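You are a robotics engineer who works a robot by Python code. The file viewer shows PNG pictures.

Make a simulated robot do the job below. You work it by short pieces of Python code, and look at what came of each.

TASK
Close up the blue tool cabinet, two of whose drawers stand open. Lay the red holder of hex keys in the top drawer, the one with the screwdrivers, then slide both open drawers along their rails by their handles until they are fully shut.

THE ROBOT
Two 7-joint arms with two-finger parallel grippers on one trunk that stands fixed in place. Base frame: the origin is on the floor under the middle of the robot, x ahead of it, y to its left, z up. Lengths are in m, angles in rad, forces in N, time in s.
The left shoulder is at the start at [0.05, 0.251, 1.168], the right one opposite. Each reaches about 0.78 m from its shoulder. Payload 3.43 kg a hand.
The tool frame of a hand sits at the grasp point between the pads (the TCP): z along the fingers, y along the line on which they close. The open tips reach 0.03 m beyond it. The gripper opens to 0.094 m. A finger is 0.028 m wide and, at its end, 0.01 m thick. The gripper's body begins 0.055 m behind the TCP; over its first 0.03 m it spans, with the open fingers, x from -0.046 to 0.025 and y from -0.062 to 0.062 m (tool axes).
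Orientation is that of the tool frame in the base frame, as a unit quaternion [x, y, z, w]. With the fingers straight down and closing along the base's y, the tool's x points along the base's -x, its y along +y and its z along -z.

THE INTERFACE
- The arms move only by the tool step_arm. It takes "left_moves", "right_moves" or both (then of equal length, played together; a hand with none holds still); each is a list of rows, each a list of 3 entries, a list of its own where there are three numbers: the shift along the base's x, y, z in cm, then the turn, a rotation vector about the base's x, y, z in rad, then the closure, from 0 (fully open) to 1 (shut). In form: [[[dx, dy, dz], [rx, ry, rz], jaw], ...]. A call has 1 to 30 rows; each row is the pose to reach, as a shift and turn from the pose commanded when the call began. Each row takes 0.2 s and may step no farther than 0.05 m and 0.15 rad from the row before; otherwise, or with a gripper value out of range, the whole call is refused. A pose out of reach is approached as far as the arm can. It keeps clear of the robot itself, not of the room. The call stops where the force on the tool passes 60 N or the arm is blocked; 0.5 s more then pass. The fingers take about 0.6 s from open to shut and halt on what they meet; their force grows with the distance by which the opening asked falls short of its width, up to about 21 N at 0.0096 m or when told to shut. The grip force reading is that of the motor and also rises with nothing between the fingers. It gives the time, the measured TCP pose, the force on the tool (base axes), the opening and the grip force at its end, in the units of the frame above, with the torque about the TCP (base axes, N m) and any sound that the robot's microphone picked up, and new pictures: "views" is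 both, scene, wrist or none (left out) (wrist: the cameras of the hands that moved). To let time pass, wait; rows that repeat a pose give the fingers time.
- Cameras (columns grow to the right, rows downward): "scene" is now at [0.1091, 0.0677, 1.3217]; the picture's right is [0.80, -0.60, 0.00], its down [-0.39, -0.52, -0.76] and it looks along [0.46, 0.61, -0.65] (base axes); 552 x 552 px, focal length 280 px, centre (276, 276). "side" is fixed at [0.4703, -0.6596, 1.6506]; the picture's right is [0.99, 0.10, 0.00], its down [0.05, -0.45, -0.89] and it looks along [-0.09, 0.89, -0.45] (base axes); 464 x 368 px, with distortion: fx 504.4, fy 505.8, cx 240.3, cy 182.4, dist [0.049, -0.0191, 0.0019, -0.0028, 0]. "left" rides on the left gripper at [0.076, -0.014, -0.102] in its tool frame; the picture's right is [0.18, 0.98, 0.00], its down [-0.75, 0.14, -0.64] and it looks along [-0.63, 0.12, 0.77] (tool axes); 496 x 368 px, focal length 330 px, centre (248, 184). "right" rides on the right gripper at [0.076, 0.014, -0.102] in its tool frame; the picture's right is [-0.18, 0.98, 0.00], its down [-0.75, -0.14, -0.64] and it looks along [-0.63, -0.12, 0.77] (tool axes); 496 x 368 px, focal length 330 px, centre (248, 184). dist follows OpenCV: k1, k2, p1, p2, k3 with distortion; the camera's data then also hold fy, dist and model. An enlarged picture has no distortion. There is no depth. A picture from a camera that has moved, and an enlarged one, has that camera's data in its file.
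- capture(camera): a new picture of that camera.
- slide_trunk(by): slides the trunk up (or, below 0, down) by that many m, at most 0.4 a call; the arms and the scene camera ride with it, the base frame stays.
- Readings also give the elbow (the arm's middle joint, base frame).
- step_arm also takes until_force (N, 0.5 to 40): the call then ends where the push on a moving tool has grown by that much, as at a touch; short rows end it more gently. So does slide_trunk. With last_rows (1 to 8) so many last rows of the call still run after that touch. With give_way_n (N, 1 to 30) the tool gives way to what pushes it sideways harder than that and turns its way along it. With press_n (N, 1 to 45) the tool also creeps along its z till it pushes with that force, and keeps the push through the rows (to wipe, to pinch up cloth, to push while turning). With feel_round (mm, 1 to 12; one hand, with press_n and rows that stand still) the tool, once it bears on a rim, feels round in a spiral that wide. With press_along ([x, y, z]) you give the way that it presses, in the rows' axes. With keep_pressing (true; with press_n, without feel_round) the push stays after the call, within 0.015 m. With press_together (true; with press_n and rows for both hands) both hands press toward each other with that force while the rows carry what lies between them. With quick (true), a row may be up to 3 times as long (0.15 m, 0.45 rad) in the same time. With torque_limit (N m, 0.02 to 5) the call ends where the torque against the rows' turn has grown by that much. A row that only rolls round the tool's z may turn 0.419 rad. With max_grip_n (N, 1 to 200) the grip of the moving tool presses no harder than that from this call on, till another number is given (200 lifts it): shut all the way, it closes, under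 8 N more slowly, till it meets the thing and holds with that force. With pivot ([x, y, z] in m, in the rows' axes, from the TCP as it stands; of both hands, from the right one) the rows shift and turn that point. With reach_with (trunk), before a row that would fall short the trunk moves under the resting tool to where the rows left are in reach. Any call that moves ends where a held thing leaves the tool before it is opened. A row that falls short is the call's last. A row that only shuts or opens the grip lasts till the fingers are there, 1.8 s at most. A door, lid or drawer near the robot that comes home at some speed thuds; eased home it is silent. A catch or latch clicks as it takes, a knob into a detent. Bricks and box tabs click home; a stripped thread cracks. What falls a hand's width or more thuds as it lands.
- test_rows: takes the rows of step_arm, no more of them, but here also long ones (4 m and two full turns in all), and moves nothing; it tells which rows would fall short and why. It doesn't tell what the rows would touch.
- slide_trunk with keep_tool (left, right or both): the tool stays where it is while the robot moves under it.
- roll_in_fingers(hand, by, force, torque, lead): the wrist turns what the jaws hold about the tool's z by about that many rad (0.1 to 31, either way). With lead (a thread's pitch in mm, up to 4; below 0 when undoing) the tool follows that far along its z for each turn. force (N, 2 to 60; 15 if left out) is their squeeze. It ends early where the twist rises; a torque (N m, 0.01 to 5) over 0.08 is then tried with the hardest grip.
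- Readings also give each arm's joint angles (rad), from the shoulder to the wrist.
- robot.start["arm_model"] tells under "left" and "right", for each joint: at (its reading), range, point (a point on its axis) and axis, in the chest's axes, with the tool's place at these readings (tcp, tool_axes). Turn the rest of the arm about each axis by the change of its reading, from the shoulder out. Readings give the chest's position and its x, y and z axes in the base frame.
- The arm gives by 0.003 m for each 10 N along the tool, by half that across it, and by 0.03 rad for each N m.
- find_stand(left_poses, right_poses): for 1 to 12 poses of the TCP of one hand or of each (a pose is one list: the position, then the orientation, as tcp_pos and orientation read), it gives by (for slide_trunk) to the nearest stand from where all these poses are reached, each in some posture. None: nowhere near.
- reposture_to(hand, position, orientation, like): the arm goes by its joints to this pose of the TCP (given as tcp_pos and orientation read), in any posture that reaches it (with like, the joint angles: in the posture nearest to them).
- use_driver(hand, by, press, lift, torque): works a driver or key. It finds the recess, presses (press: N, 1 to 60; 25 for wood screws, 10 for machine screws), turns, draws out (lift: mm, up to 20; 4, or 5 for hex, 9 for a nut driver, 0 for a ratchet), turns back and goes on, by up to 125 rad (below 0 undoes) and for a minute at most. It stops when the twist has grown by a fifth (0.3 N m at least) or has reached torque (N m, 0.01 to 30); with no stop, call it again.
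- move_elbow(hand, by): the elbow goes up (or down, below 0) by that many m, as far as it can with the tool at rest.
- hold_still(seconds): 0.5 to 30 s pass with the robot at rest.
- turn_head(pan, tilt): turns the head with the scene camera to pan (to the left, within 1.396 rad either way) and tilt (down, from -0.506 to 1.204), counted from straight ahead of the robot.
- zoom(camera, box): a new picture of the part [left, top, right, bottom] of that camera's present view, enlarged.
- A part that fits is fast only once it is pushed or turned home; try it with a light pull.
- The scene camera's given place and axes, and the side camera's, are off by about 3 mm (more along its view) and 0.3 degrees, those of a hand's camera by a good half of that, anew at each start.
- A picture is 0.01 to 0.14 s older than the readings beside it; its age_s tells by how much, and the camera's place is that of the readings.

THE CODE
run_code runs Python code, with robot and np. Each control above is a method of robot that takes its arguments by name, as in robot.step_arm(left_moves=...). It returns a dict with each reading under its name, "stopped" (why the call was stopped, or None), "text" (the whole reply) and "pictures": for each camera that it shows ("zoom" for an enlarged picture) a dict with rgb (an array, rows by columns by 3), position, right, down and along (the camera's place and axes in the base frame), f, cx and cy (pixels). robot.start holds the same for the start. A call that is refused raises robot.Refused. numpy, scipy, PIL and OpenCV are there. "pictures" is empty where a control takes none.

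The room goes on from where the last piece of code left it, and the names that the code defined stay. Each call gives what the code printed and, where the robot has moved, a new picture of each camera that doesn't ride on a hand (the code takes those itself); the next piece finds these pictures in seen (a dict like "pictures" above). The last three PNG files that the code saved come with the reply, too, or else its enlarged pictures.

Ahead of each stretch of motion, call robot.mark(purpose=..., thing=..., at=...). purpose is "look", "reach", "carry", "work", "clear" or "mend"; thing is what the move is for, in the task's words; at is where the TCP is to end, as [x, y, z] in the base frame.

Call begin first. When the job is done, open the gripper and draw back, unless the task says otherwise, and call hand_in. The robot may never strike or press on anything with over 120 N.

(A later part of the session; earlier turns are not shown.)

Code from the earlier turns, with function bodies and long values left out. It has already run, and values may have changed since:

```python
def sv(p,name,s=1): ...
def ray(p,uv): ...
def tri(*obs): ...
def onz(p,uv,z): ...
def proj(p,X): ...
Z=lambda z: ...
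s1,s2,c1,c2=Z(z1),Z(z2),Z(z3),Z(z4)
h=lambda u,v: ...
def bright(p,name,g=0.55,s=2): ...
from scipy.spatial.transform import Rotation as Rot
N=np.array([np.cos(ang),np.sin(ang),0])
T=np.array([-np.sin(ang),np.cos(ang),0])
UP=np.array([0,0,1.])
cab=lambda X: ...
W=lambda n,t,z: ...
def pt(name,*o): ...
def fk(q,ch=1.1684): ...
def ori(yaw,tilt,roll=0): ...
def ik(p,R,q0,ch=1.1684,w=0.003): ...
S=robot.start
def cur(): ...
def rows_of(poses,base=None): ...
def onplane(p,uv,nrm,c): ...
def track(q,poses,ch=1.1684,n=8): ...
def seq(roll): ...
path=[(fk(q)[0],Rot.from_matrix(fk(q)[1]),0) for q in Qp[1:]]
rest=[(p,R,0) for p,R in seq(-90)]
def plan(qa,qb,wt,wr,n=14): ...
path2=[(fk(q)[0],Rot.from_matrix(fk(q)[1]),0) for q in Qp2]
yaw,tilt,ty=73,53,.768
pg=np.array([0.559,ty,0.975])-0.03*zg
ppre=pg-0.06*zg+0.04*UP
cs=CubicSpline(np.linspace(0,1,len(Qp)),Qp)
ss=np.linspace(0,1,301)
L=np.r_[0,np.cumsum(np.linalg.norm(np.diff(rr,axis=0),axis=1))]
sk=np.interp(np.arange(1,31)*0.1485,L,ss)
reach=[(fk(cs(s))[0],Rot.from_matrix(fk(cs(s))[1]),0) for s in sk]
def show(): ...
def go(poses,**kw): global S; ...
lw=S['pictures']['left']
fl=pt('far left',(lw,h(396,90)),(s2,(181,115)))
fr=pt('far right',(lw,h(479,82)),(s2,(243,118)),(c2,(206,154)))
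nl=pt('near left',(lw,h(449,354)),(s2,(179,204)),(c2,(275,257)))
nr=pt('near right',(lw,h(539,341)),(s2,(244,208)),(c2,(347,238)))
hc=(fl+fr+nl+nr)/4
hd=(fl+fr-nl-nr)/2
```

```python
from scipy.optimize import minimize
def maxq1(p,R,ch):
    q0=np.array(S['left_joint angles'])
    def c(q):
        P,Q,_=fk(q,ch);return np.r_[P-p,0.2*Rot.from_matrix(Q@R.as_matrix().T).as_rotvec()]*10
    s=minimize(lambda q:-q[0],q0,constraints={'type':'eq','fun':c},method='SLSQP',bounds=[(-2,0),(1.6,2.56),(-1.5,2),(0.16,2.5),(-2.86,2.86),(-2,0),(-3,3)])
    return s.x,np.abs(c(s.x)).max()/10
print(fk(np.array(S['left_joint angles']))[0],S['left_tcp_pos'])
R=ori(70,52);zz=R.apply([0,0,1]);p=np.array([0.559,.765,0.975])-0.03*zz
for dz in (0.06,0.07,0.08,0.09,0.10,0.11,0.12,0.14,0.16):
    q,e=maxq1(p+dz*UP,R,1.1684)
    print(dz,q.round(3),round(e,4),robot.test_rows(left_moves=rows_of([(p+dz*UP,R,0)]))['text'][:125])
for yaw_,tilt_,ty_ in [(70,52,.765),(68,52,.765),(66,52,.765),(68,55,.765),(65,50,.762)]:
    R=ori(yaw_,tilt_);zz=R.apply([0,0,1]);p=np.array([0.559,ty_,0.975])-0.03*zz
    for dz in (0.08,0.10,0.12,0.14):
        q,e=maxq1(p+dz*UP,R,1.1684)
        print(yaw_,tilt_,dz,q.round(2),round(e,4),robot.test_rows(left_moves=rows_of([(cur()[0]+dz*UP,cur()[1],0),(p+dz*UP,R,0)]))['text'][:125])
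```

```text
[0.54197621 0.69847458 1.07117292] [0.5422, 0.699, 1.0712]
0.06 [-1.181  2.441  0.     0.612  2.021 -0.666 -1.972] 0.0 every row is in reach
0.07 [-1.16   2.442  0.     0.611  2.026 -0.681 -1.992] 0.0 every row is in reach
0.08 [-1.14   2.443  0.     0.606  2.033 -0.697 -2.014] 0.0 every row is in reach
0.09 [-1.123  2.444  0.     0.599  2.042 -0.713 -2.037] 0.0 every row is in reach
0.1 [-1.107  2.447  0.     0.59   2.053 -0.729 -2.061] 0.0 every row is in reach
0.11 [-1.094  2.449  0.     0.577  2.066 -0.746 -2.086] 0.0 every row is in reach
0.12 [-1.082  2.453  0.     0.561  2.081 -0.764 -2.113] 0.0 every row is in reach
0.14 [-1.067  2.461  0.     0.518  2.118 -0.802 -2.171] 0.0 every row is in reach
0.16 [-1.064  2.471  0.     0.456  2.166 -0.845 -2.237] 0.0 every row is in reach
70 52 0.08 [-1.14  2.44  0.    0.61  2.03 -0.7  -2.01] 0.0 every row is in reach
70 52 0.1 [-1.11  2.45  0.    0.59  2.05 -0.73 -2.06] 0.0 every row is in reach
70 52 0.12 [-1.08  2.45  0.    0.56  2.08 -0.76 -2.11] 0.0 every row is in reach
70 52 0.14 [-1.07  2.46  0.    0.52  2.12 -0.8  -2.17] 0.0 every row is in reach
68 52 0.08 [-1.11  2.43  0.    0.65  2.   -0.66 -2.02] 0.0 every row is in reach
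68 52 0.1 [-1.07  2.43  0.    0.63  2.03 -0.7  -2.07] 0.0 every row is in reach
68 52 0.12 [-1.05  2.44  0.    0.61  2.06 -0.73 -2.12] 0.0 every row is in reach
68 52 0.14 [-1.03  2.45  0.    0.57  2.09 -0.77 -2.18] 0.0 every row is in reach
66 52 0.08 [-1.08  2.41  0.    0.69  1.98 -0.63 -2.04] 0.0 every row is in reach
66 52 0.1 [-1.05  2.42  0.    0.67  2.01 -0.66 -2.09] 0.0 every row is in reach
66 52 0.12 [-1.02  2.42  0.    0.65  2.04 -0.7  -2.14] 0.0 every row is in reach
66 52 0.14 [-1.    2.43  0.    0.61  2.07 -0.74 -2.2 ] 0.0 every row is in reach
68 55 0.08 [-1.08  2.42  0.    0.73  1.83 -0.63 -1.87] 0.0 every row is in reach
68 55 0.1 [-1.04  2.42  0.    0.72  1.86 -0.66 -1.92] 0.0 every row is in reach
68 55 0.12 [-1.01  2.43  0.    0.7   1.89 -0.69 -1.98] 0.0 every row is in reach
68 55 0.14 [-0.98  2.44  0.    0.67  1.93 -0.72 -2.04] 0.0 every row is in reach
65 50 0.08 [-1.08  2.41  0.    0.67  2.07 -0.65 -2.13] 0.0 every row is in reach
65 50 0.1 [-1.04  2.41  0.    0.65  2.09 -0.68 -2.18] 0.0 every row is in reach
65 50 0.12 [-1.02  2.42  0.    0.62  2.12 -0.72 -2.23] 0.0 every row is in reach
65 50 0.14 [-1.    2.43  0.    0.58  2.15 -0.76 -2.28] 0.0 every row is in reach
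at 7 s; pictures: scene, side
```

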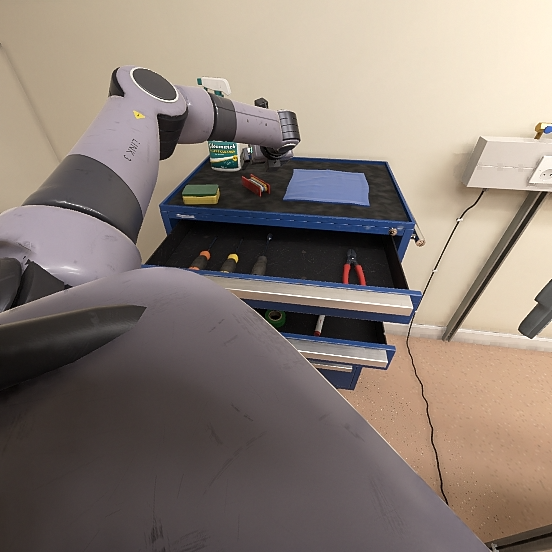

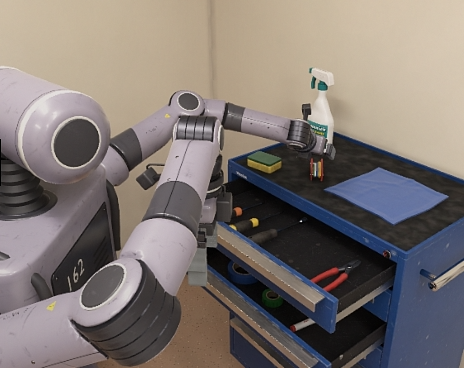

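```python
def line(wps,step=0.03,rstep=0.13,start=None,j0=None):
    """dense poses through waypoints (p,R,jaw)"""
    P,R=start or cur();out=[]
    for w in wps:
        p,Rn,j=w[:3];st=w[3] if len(w)>3 else step
        dv=(Rn*R.inv()).as_rotvec();n=max(1,int(np.ceil(max(np.linalg.norm(p-P)/st,np.linalg.norm(dv)/rstep))))
        out+=[(P+(p-P)*s,Rot.from_rotvec(dv*s)*R,j) for s in np.arange(1,n+1)/n];P,R=p,Rn
    return out
yaw,tilt=68,53
Rg=ori(yaw,tilt);zg=Rg.apply([0,0,1]);pg=np.array([0.563,0.766,0.9755])-0.03*zg
print(pg,maxq1(pg+0.088*UP,Rg,1.1684))
ps=line([(pg+0.088*UP,Rg,0)],step=0.018,rstep=0.07)
t=robot.test_rows(left_moves=rows_of(ps))['text'];print(t)
if t.startswith('every'):
    robot.mark(purpose='reach',thing='red holder of hex keys',at=[float(v) for v in pg])
    go(ps,views='wrist');lw2=S['pictures']['left'];sv(lw2,'a.png',2)
```

```text
[0.55402478 0.74378554 0.99355445] (array([-1.11622346e+00,  2.43659917e+00,  9.31323432e-05,  6.22537635e-01,
        2.01086126e+00, -6.68836290e-01, -2.03107711e+00]), np.float64(5.285108350960854e-09))
every row is in reach
stopped None
clock: 7.6
left_tcp_pos: [0.555, 0.7449, 1.082]
left_orientation: [0.74, 0.501, 0.371, -0.252]
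left_force: [-0.3, -0.2, 0.9]
left_ft_torque: [-0.01, 0.01, 0.01]
left_grip_width: 0.0941
left_grip_force: 0.0
left_joint angles: [-1.164, 2.314, 0.445, 0.611, 1.566, -0.801, -1.986]
left_elbow: [0.2501, 0.4643, 1.2375]
left joints allow a turn about the tool's z of: [0.873, -4.887]
trunk travel left (down, up): [-0.384, 0.048]
chest position: [0.0014, -0.0005, 1.1684]
head pan, tilt: [0.927, 0.709]
cab [0.9194 0.1327 1.082 ]
err [0.001  0.0011 0.0004] [ 0.005 -0.001  0.004]
at 8 s; pictures: scene, side, a.png
```

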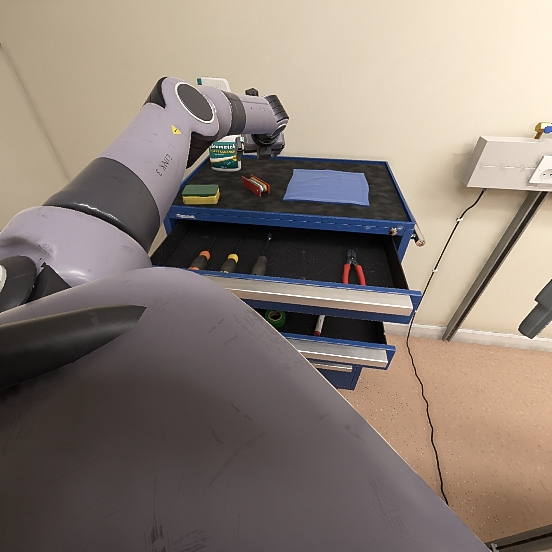

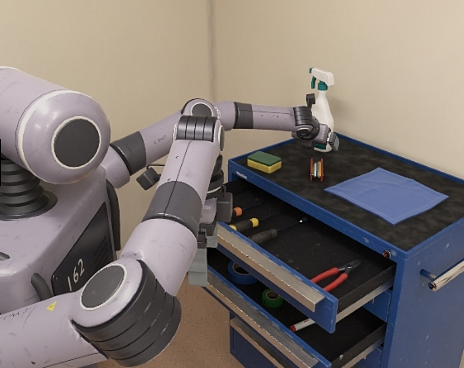

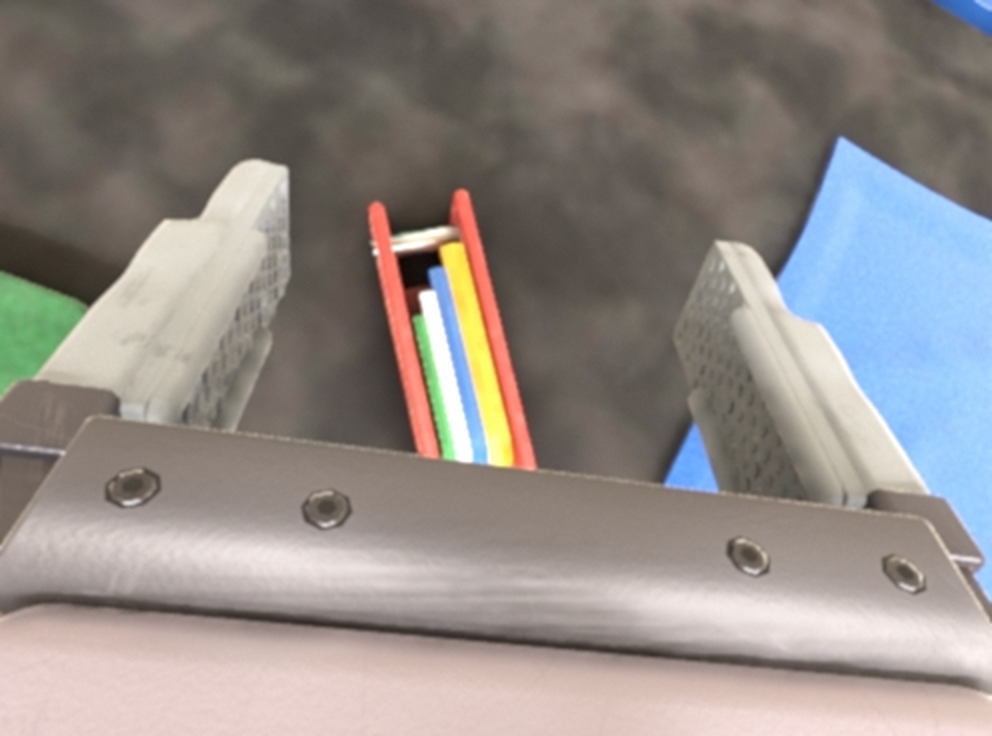

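```python
S=robot.slide_trunk(by=-0.088);show()
lw3=robot.capture(camera='left')['pictures']['left'];sv(lw3,'a.png',2)
sv(Z(robot.zoom(camera='side',box=[265,115,365,200])),'b.png',2)
```

```text
stopped None
clock: 9.3
left_tcp_pos: [0.5538, 0.745, 0.9945]
left_orientation: [0.74, 0.502, 0.37, -0.253]
left_force: [-0.3, -0.4, -0.2]
left_ft_torque: [-0.01, -0.03, 0.0]
left_grip_width: 0.0941
left_grip_force: 0.0
left_joint angles: [-1.161, 2.309, 0.454, 0.618, 1.55, -0.806, -1.981]
left_elbow: [0.2474, 0.4659, 1.1457]
trunk travel left (down, up): [-0.296, 0.136]
chest position: [-0.0004, -0.0002, 1.08]
head pan, tilt: [0.927, 0.709]
cab [0.9186 0.1336 0.9945]
at 9 s; pictures: scene, side, a.png, b.png
```

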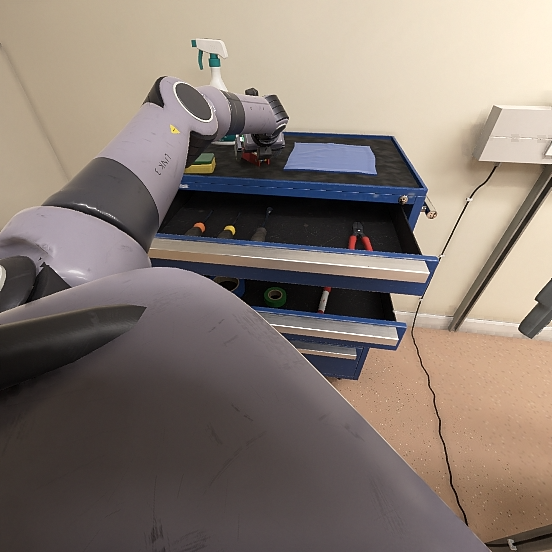

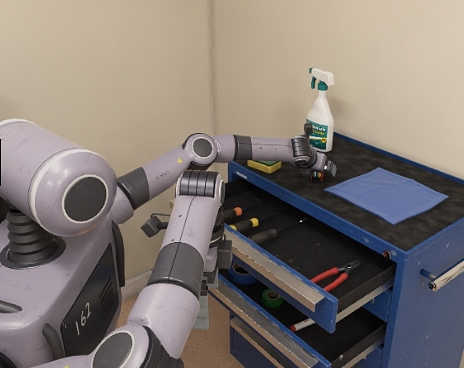

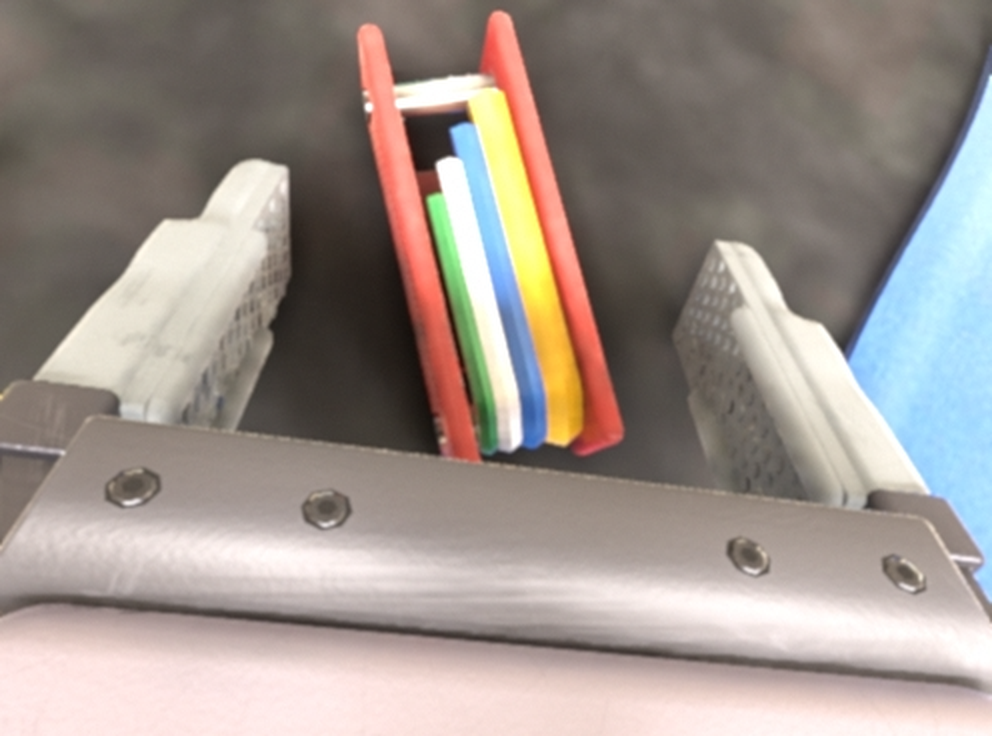

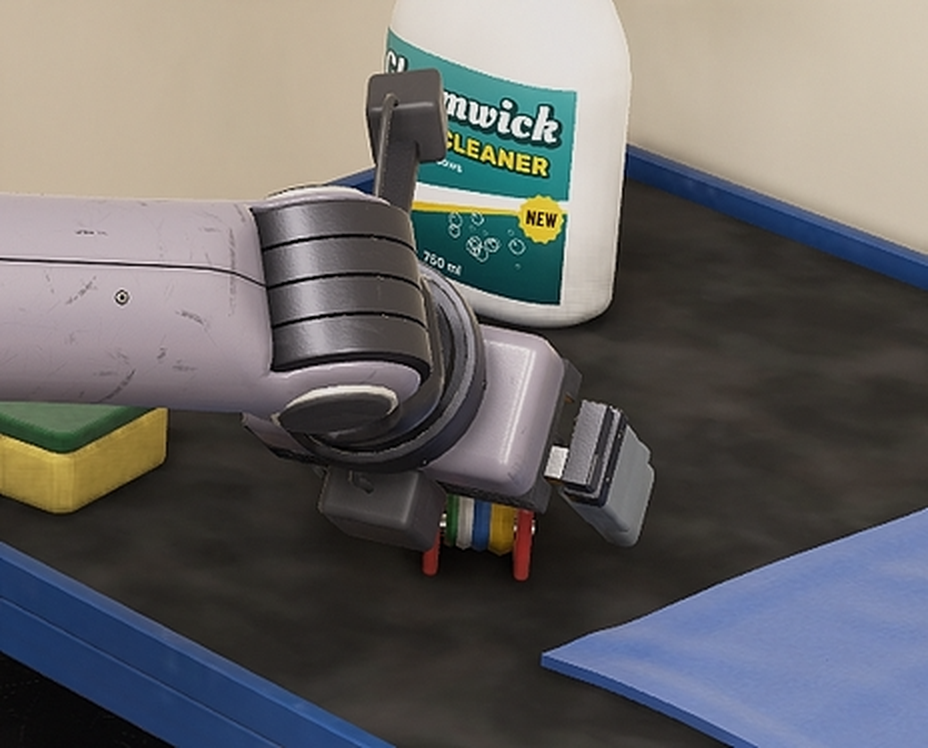

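```python
p,R=cur()
go([(p,R,0.45),(p,R,0.6),(p,R,1.0)],views='wrist');lw4=S['pictures']['left'];sv(lw4,'a.png',2)
sv(Z(robot.zoom(camera='side',box=[265,115,365,200])),'b.png',2)
sv(Z(robot.zoom(camera='scene',box=[215,85,305,180])),'c.png',1.5)
pG,RG_=cur()
```

```text
stopped None
clock: 10.6
left_tcp_pos: [0.5539, 0.7448, 0.9945]
left_orientation: [0.74, 0.501, 0.372, -0.252]
left_force: [0.6, 1.6, 2.6]
left_mean force: [0.19, 0.47, 0.74]
left_ft_torque: [-0.06, 0.01, 0.01]
left_grip_width: 0.04
left_grip_force: 20.3
left_joint angles: [-1.161, 2.309, 0.452, 0.62, 1.548, -0.805, -1.979]
left_elbow: [0.2482, 0.4639, 1.1455]
left joints allow a turn about the tool's z of: [0.873, -4.887]
trunk travel left (down, up): [-0.296, 0.136]
chest position: [-0.0004, -0.0002, 1.0801]
head pan, tilt: [0.927, 0.709]
cab [0.9186 0.1334 0.9945]
err [ 0.0001 -0.0002  0.    ] [ 0.001 -0.003 -0.003]
at 11 s; pictures: scene, side, a.png, b.png, c.png
```

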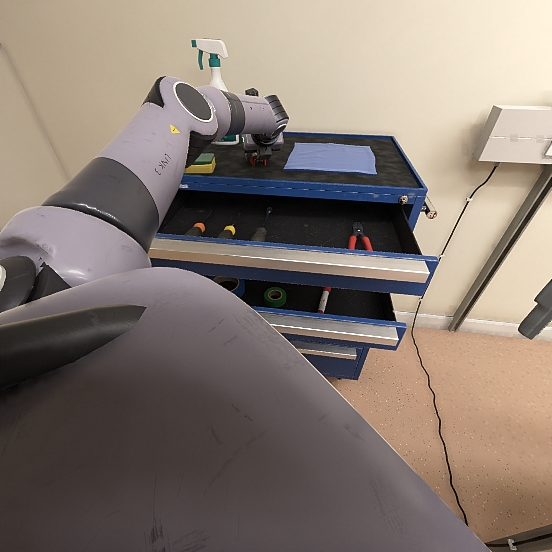

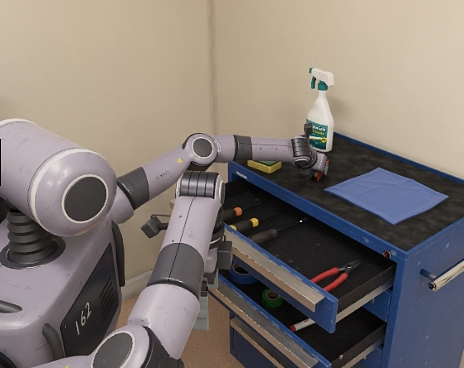

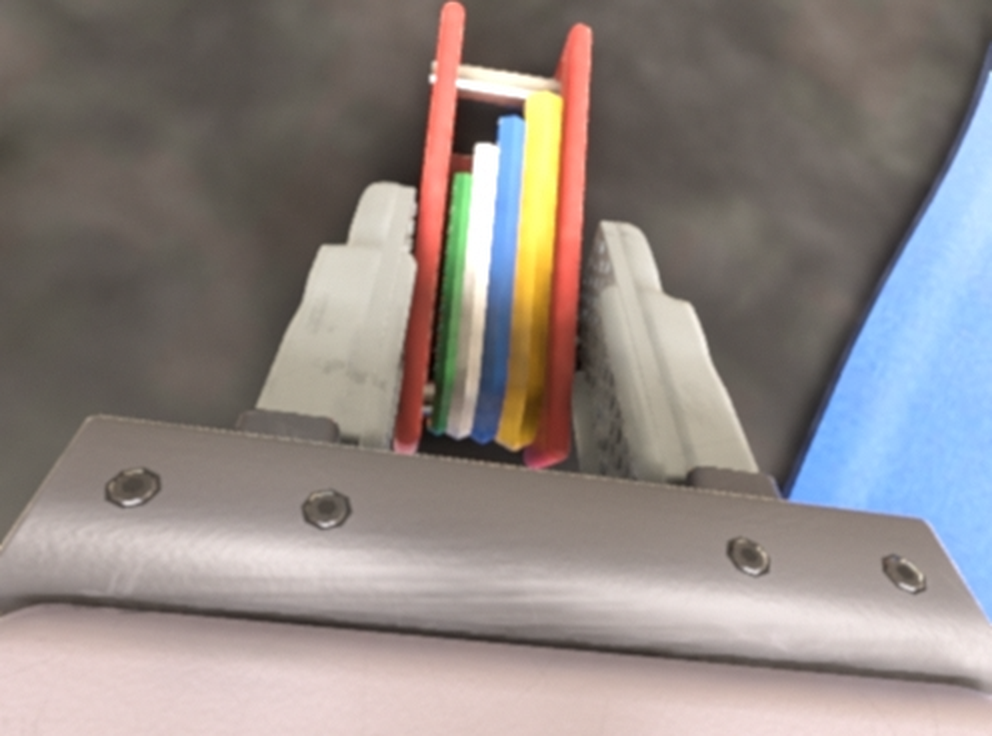

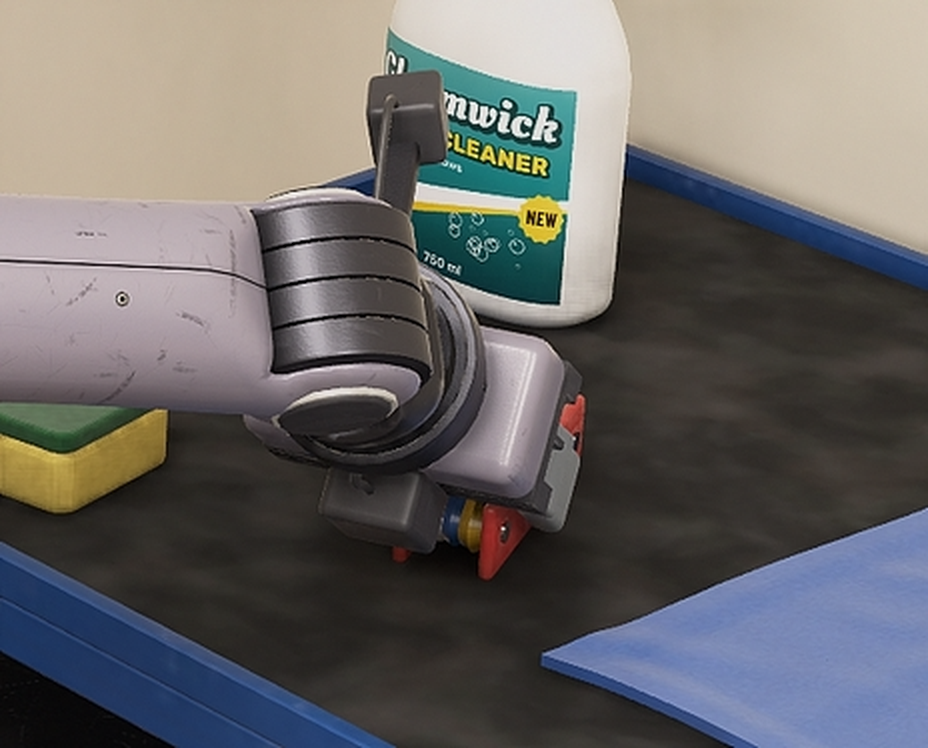

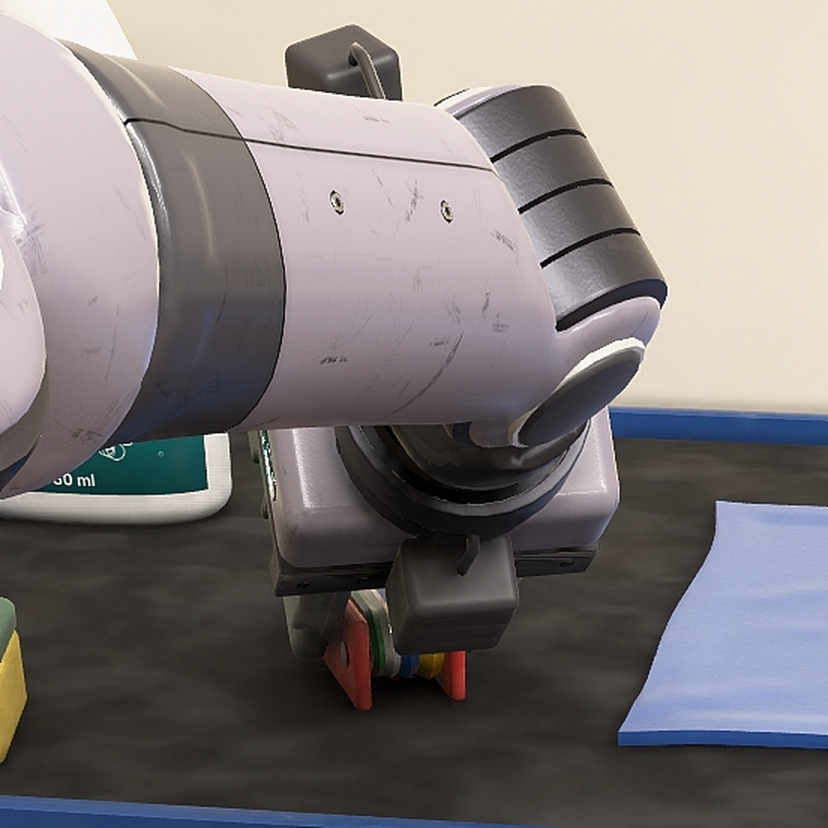

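```python
a_=onz(lw4,h(453,3),0.9875);b_=onz(lw4,h(581,25),0.9875);c_=onz(lw4,h(403,445),0.9875);d_=onz(lw4,h(558,458),0.9875)
print(a_,b_,c_,d_,np.degrees(np.arctan2(*(a_+b_-c_-d_)[[1,0]])))
zplace=0.852+(pG[2]-0.961)
pplace=W(0.735,-0.02,zplace)
robot.mark(purpose='carry',thing='red holder of hex keys',at=[float(v) for v in pplace])
S=robot.slide_trunk(by=0.088);show()
lw5=robot.capture(camera='left')['pictures']['left'];sv(lw5,'a.png',2)
s8=Z(robot.zoom(camera='side',box=[275,100,355,180]));sv(s8,'b.png',2)
c8=Z(robot.zoom(camera='scene',box=[215,85,305,180]));sv(c8,'c.png',2)
```

```text
[0.5675 0.8262 0.9875] [0.5965 0.816  0.9875] [0.5321 0.7289 0.9875] [0.5616 0.7186 0.9875] 70.14695507620472
stopped None
clock: 12.3
left_tcp_pos: [0.5527, 0.7447, 1.0805]
left_orientation: [0.741, 0.501, 0.37, -0.252]
left_force: [0.1, -0.6, -1.7]
left_ft_torque: [0.0, 0.02, 0.0]
left_grip_width: 0.04
left_grip_force: 20.1
left_joint angles: [-1.161, 2.309, 0.45, 0.621, 1.55, -0.805, -1.979]
left_elbow: [0.2467, 0.4658, 1.235]
trunk travel left (down, up): [-0.384, 0.048]
chest position: [-0.0009, 0.0008, 1.169]
head pan, tilt: [0.927, 0.709]
cab [0.9176 0.1342 1.0805]
at 12 s; pictures: scene, side, a.png, b.png, c.png
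```

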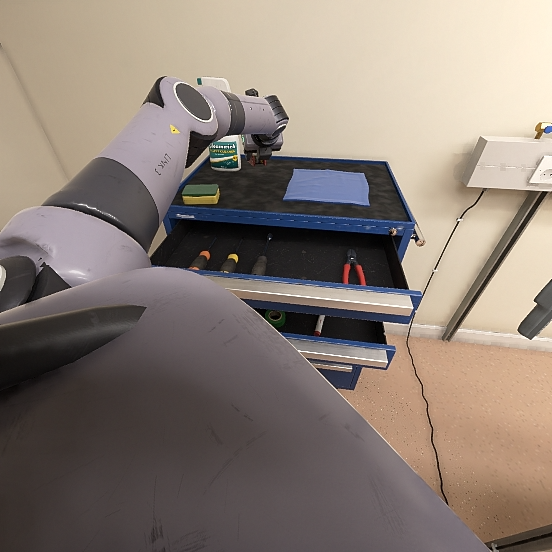

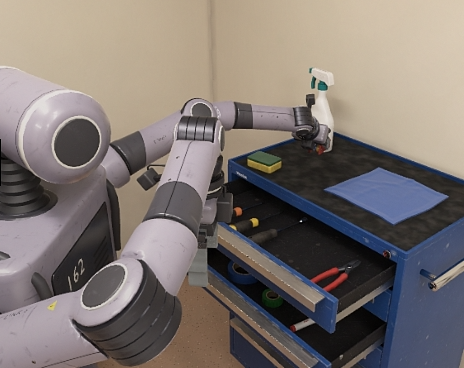

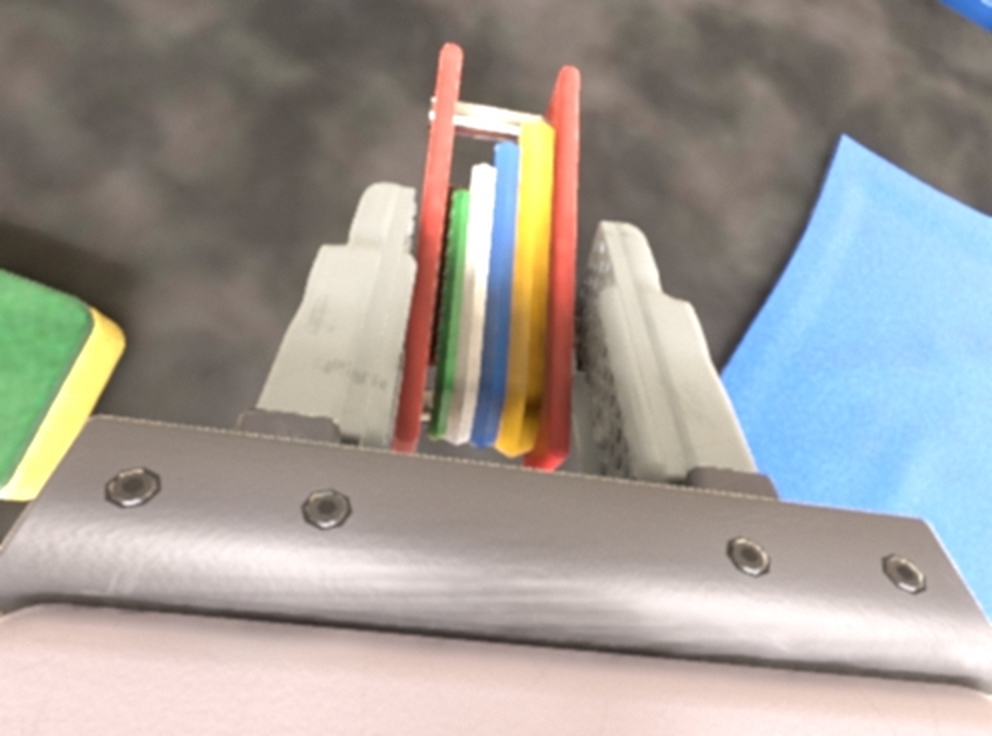

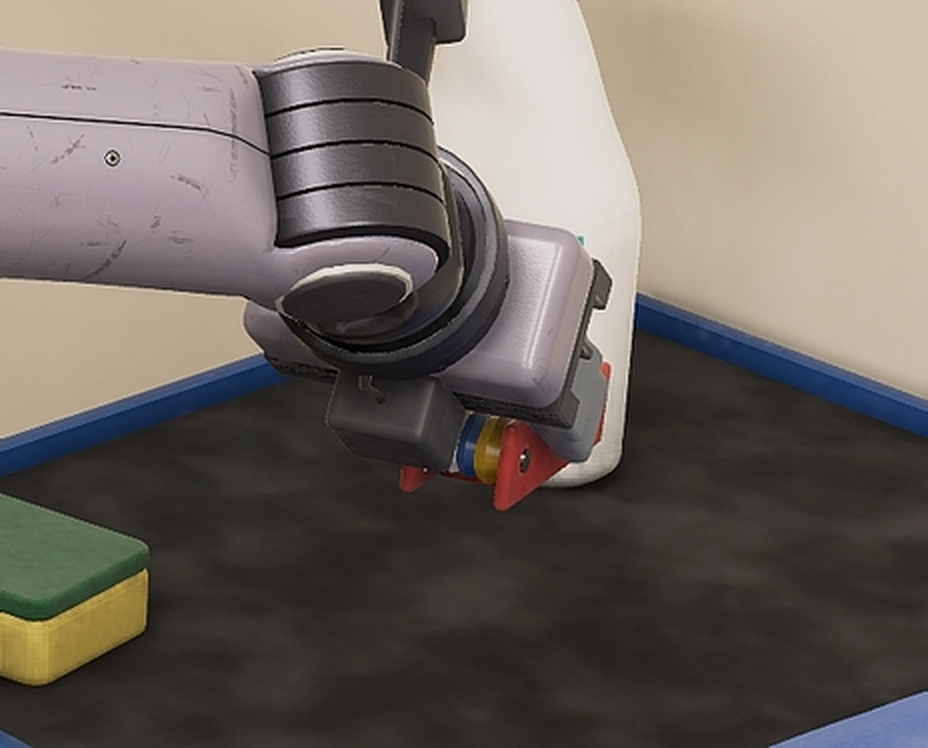

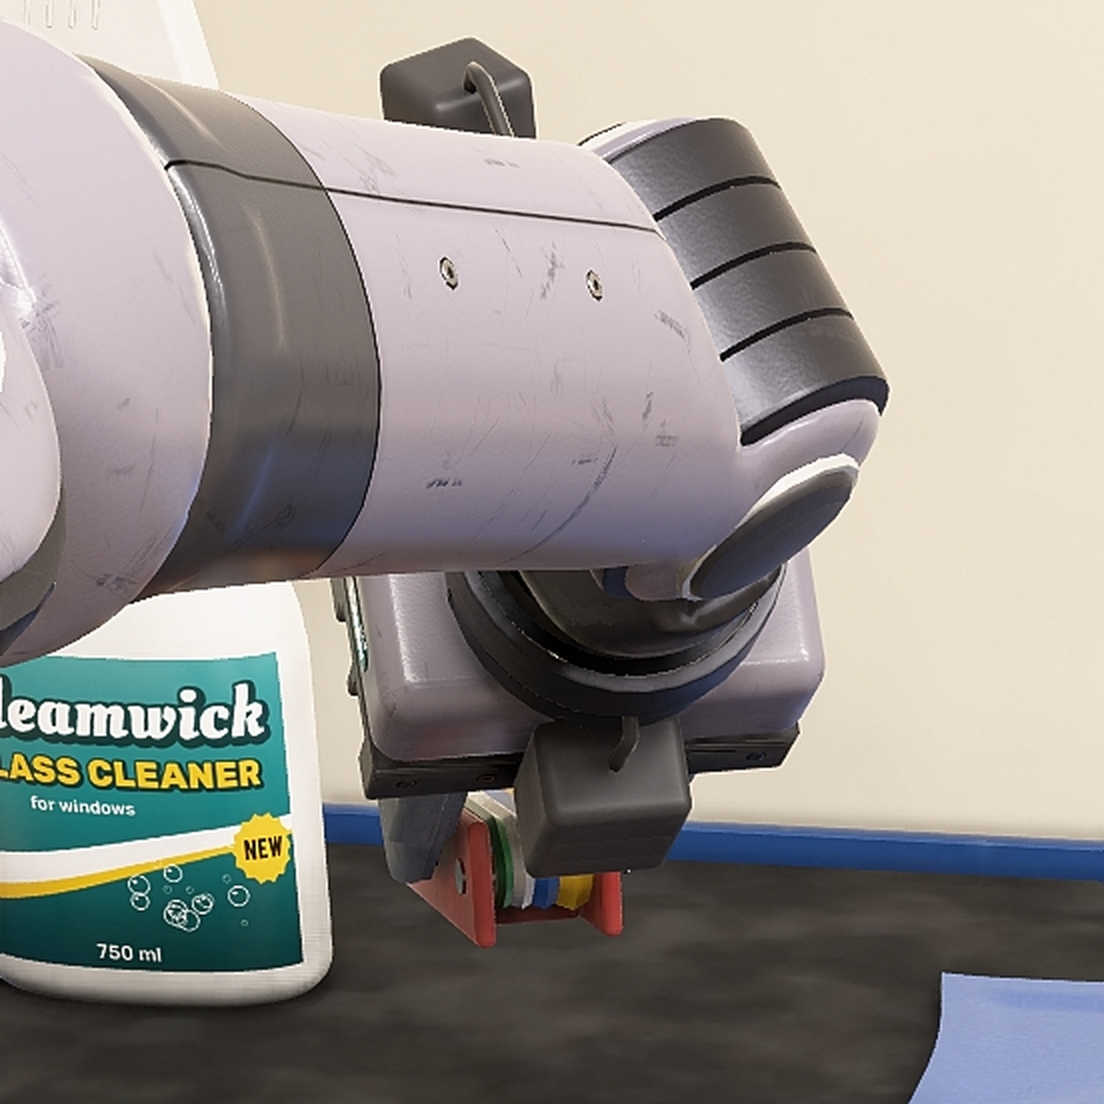

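```python
p,R=cur()
fr=pt('far right top',(lw5,h(569,68)),(s8,h(607,364)))
nrb=pt('near right bot',(c8,h(614,936)),(s8,h(501,511)))
nlb=pt('near left bot',(c8,h(486,947)),(s8,h(406,491)))
nrt=pt('near right top',(lw5,h(558,461)),(s8,h(510,425)))
d=fr-nrt;print(np.linalg.norm(d),'pitch',np.degrees(np.arcsin(d[2]/np.linalg.norm(d))))
for X in (fr,nrt,nrb,nlb): print(R.inv().apply(X-p).round(4))
print('before',[RG_.inv().apply(X-pG).round(4) for X in (b_,d_)])
lw6=robot.capture(camera='left')['pictures']['left'];sv(lw6,'a.png',2)
sv(Z(robot.zoom(camera='left',box=[160,70,380,250])),'b.png',2)
```

```text
far right top [0.5965 0.815  1.0605] cab [0.9983 0.1528 1.0605] [0.0008, 0.0008]
near right bot [0.56   0.7178 1.0482] cab [0.9037 0.11   1.0482] [0.0006, 0.0006]
near left bot [0.5305 0.7285 1.0489] cab [0.8905 0.1385 1.0489] [0.0008, 0.0008]
near right top [0.5602 0.7187 1.0776] cab [0.9045 0.1105 1.0776] [0.0005, 0.0005]
0.10432540438455049 pitch -9.433932799578994
[0.0329 0.0146 0.0772]
[-0.0151  0.0166 -0.0154]
[-0.0392  0.0169  0.0015]
[-0.0393 -0.0145  0.0003]
before [array([0.0432, 0.0131, 0.0699]), array([-0.0184,  0.0169, -0.0131])]
at 12 s; pictures: a.png, b.png
```

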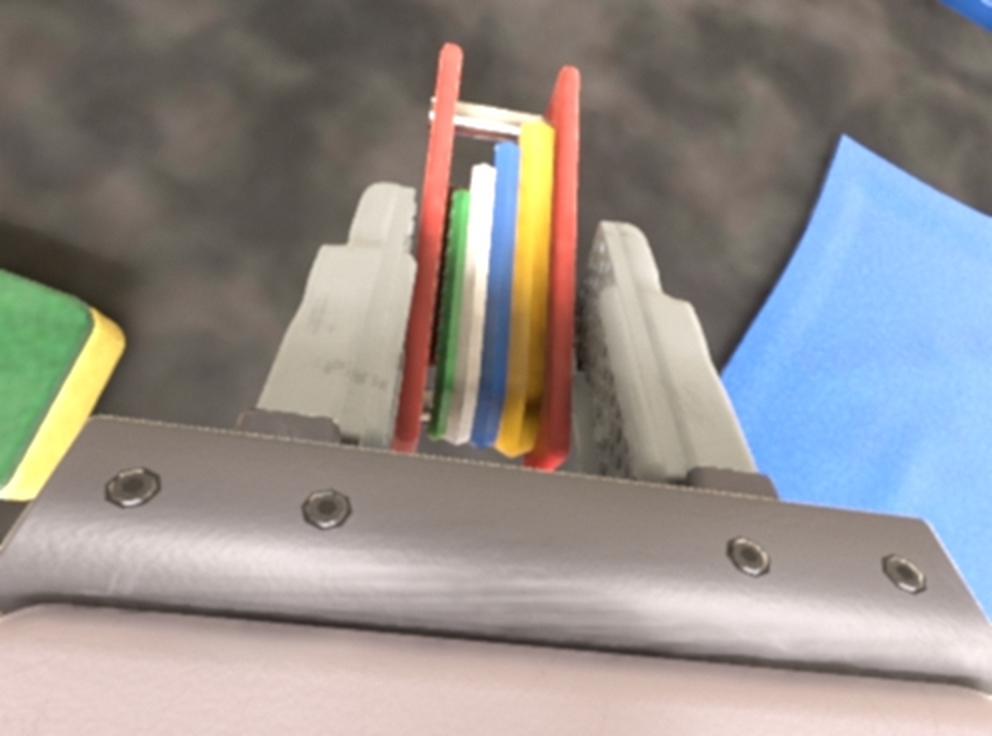

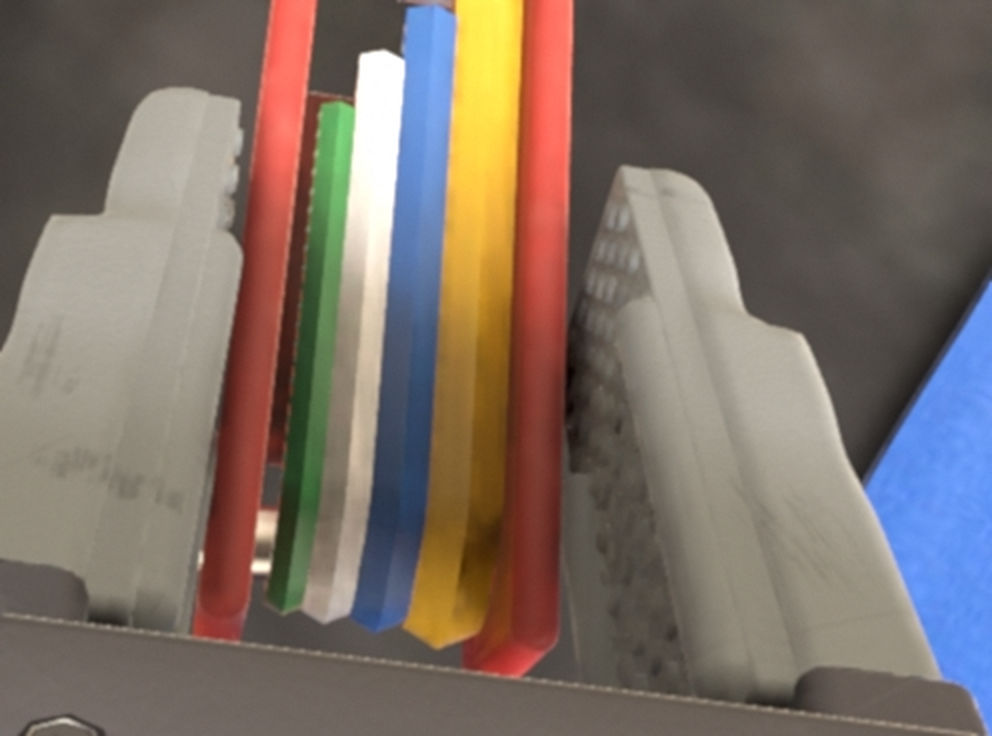

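```python
from scipy.interpolate import PchipInterpolator
def smooth(wps,n,start=None,ease=0.25):
    """flowing path through (p,R,jaw) waypoints, n rows, eased at both ends"""
    P,R=start or cur()
    Ps=np.array([P]+[w[0] for w in wps]);V=np.array([np.zeros(3)]+[(w[1]*R.inv()).as_rotvec() for w in wps]);J=[w[2] for w in wps]
    d=np.r_[0,np.cumsum(np.sqrt((np.diff(Ps,axis=0)**2).sum(1)+0.09*(np.diff(V,axis=0)**2).sum(1)))]
    B=np.array([N,T,UP]);f=PchipInterpolator(d,np.c_[Ps@B.T,V])
    u=(np.arange(n)+.5)/n;v=np.minimum(1,np.minimum(u,1-u)/ease+0.15);s=np.cumsum(v)/v.sum()*d[-1]
    return [(f(a)[:3]@B,Rot.from_rotvec(f(a)[3:])*R,J[min(len(J)-1,np.searchsorted(d,a-1e-9)-1)]) for a in s]
def steps(ps):
    P,R=cur();a=[(P,R,0)]+ps
    return max(np.linalg.norm(a[i+1][0]-a[i][0]) for i in range(len(ps))),max((a[i+1][1]*a[i][1].inv()).magnitude() for i in range(len(ps)))
Rp=ori(45,53);tp=-0.022
pplace=W(0.732,tp,0.8855)
ps=smooth([(W(0.78,0.04,1.078),ori(55,53),1),(W(0.69,-0.012,1.05),ori(47,53),1),(W(0.665,tp,1.0),Rp,1),(W(0.668,tp,0.965),Rp,1)],17)
print(steps(ps));print([cab(a[0]).round(3).tolist() for a in ps])
t=robot.test_rows(left_moves=rows_of(ps+[(W(0.70,tp,0.92),Rp,1),(pplace,Rp,1),(W(0.62,tp,0.99),Rp,1)]))['text'];print(t)
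if t.startswith('every'):
    robot.mark(purpose='carry',thing='red holder of hex keys',at=[float(v) for v in pplace])
    go(ps,views='wrist');lw7=S['pictures']['left'];sv(lw7,'a.png',2)
    s9=Z(robot.zoom(camera='side',box=[215,140,345,270]));sv(s9,'b.png',2)
```

```text
(np.float64(0.02933283258288603), 0.03743601533761734)
[[0.912, 0.13, 1.08], [0.902, 0.122, 1.08], [0.886, 0.111, 1.08], [0.865, 0.096, 1.08], [0.844, 0.082, 1.08], [0.823, 0.067, 1.079], [0.802, 0.054, 1.079], [0.78, 0.04, 1.078], [0.757, 0.026, 1.076], [0.733, 0.012, 1.07], [0.711, -0.001, 1.062], [0.692, -0.011, 1.052], [0.676, -0.018, 1.034], [0.666, -0.022, 1.007], [0.665, -0.022, 0.987], [0.666, -0.022, 0.973], [0.668, -0.022, 0.965]]
every row is in reach
stopped None
clock: 16.0
left_tcp_pos: [0.4885, 0.4574, 0.9665]
left_orientation: [0.826, 0.344, 0.413, -0.169]
left_force: [0.4, 0.6, -1.3]
left_ft_torque: [-0.04, 0.03, 0.0]
left_grip_width: 0.0398
left_grip_force: 20.5
left_joint angles: [-0.866, 2.29, 0.283, 1.974, 0.679, -1.087, -0.901]
left_elbow: [0.2138, 0.4729, 1.2835]
left joints allow a turn about the tool's z of: [2.269, -4.189]
trunk travel left (down, up): [-0.384, 0.048]
chest position: [-0.001, 0.0007, 1.1691]
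head pan, tilt: [0.927, 0.709]
cab [ 0.6688 -0.0232  0.9665]
err [ 0.0014 -0.0002  0.0015] [-0.003 -0.004  0.001]
at 16 s; pictures: scene, side, a.png, b.png
```

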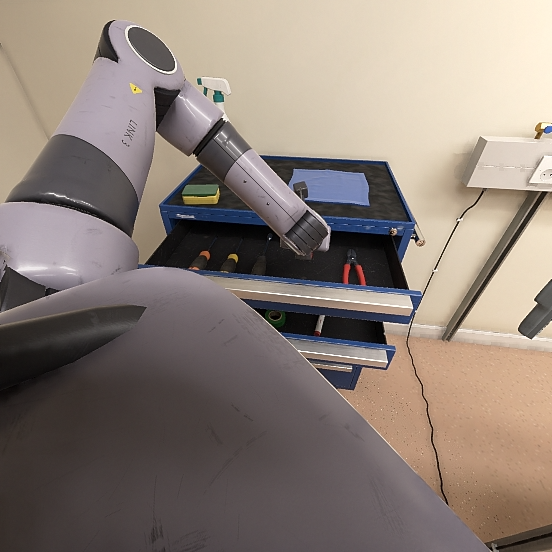

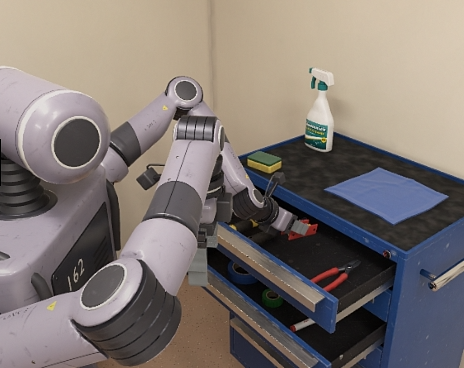

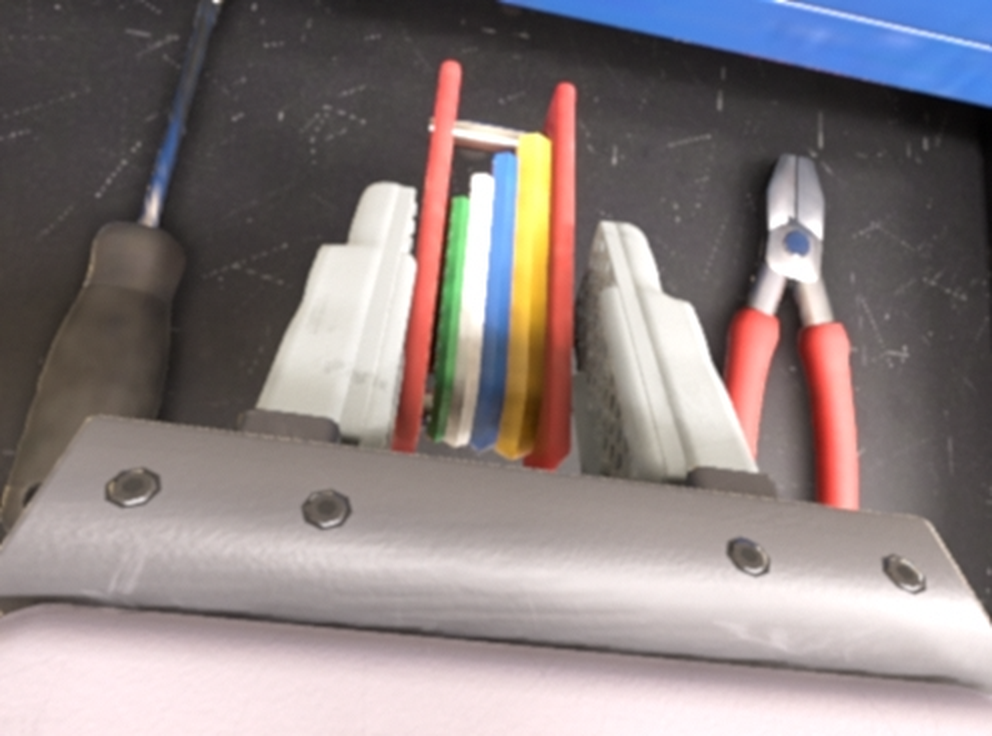

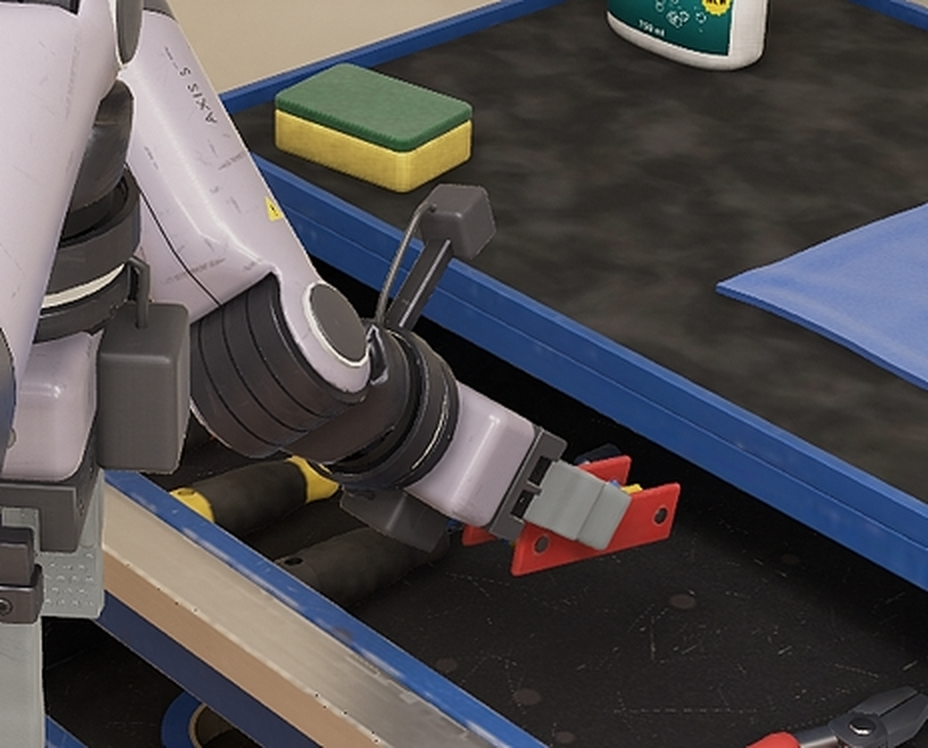

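```python
ps=smooth([(W(0.695,tp,0.932),Rp,1),(W(0.731,tp,0.909),Rp,1)],6)
go(ps)
if not S['stopped']:
    p,R=cur()
    go(line([(np.r_[p[:2],0.884],R,1)],step=0.004),until_force=5,views='wrist')
lw8=robot.capture(camera='left')['pictures']['left'];sv(lw8,'a.png',2)
s10=Z(robot.zoom(camera='side',box=[240,170,360,280]));sv(s10,'b.png',2)
```

```text
stopped None
clock: 17.5
left_tcp_pos: [0.5316, 0.5029, 0.9073]
left_orientation: [0.826, 0.345, 0.412, -0.17]
left_force: [-0.6, -0.1, -2.4]
left_ft_torque: [-0.04, 0.03, -0.01]
left_grip_width: 0.0398
left_grip_force: 20.2
left_joint angles: [-1.127, 2.337, 0.326, 1.649, 0.618, -0.888, -0.869]
left_elbow: [0.2521, 0.4609, 1.2396]
left joints allow a turn about the tool's z of: [2.269, -3.84]
trunk travel left (down, up): [-0.384, 0.048]
chest position: [-0.001, 0.0007, 1.169]
head pan, tilt: [0.927, 0.709]
cab [ 0.7315 -0.0216  0.9073]
err [ 0.      0.0006 -0.0017] [-0.003 -0.002  0.004]
stopped None
clock: 19.2
left_tcp_pos: [0.5316, 0.503, 0.8876]
left_orientation: [0.828, 0.342, 0.411, -0.17]
left_force: [0.0, -0.2, 1.6]
left_ft_torque: [0.08, 0.02, -0.03]
left_grip_width: 0.0398
left_grip_force: 20.5
left_joint angles: [-1.161, 2.477, 0.188, 1.607, 0.609, -0.806, -0.679]
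left_elbow: [0.2738, 0.4331, 1.245]
left joints allow a turn about the tool's z of: [2.443, -3.665]
trunk travel left (down, up): [-0.384, 0.048]
chest position: [-0.0014, 0.0004, 1.1695]
head pan, tilt: [0.927, 0.709]
cab [ 0.7315 -0.0215  0.8876]
err [0.     0.0001 0.0036] [ 0.001  0.004 -0.006]
at 19 s; pictures: scene, side, a.png, b.png
```

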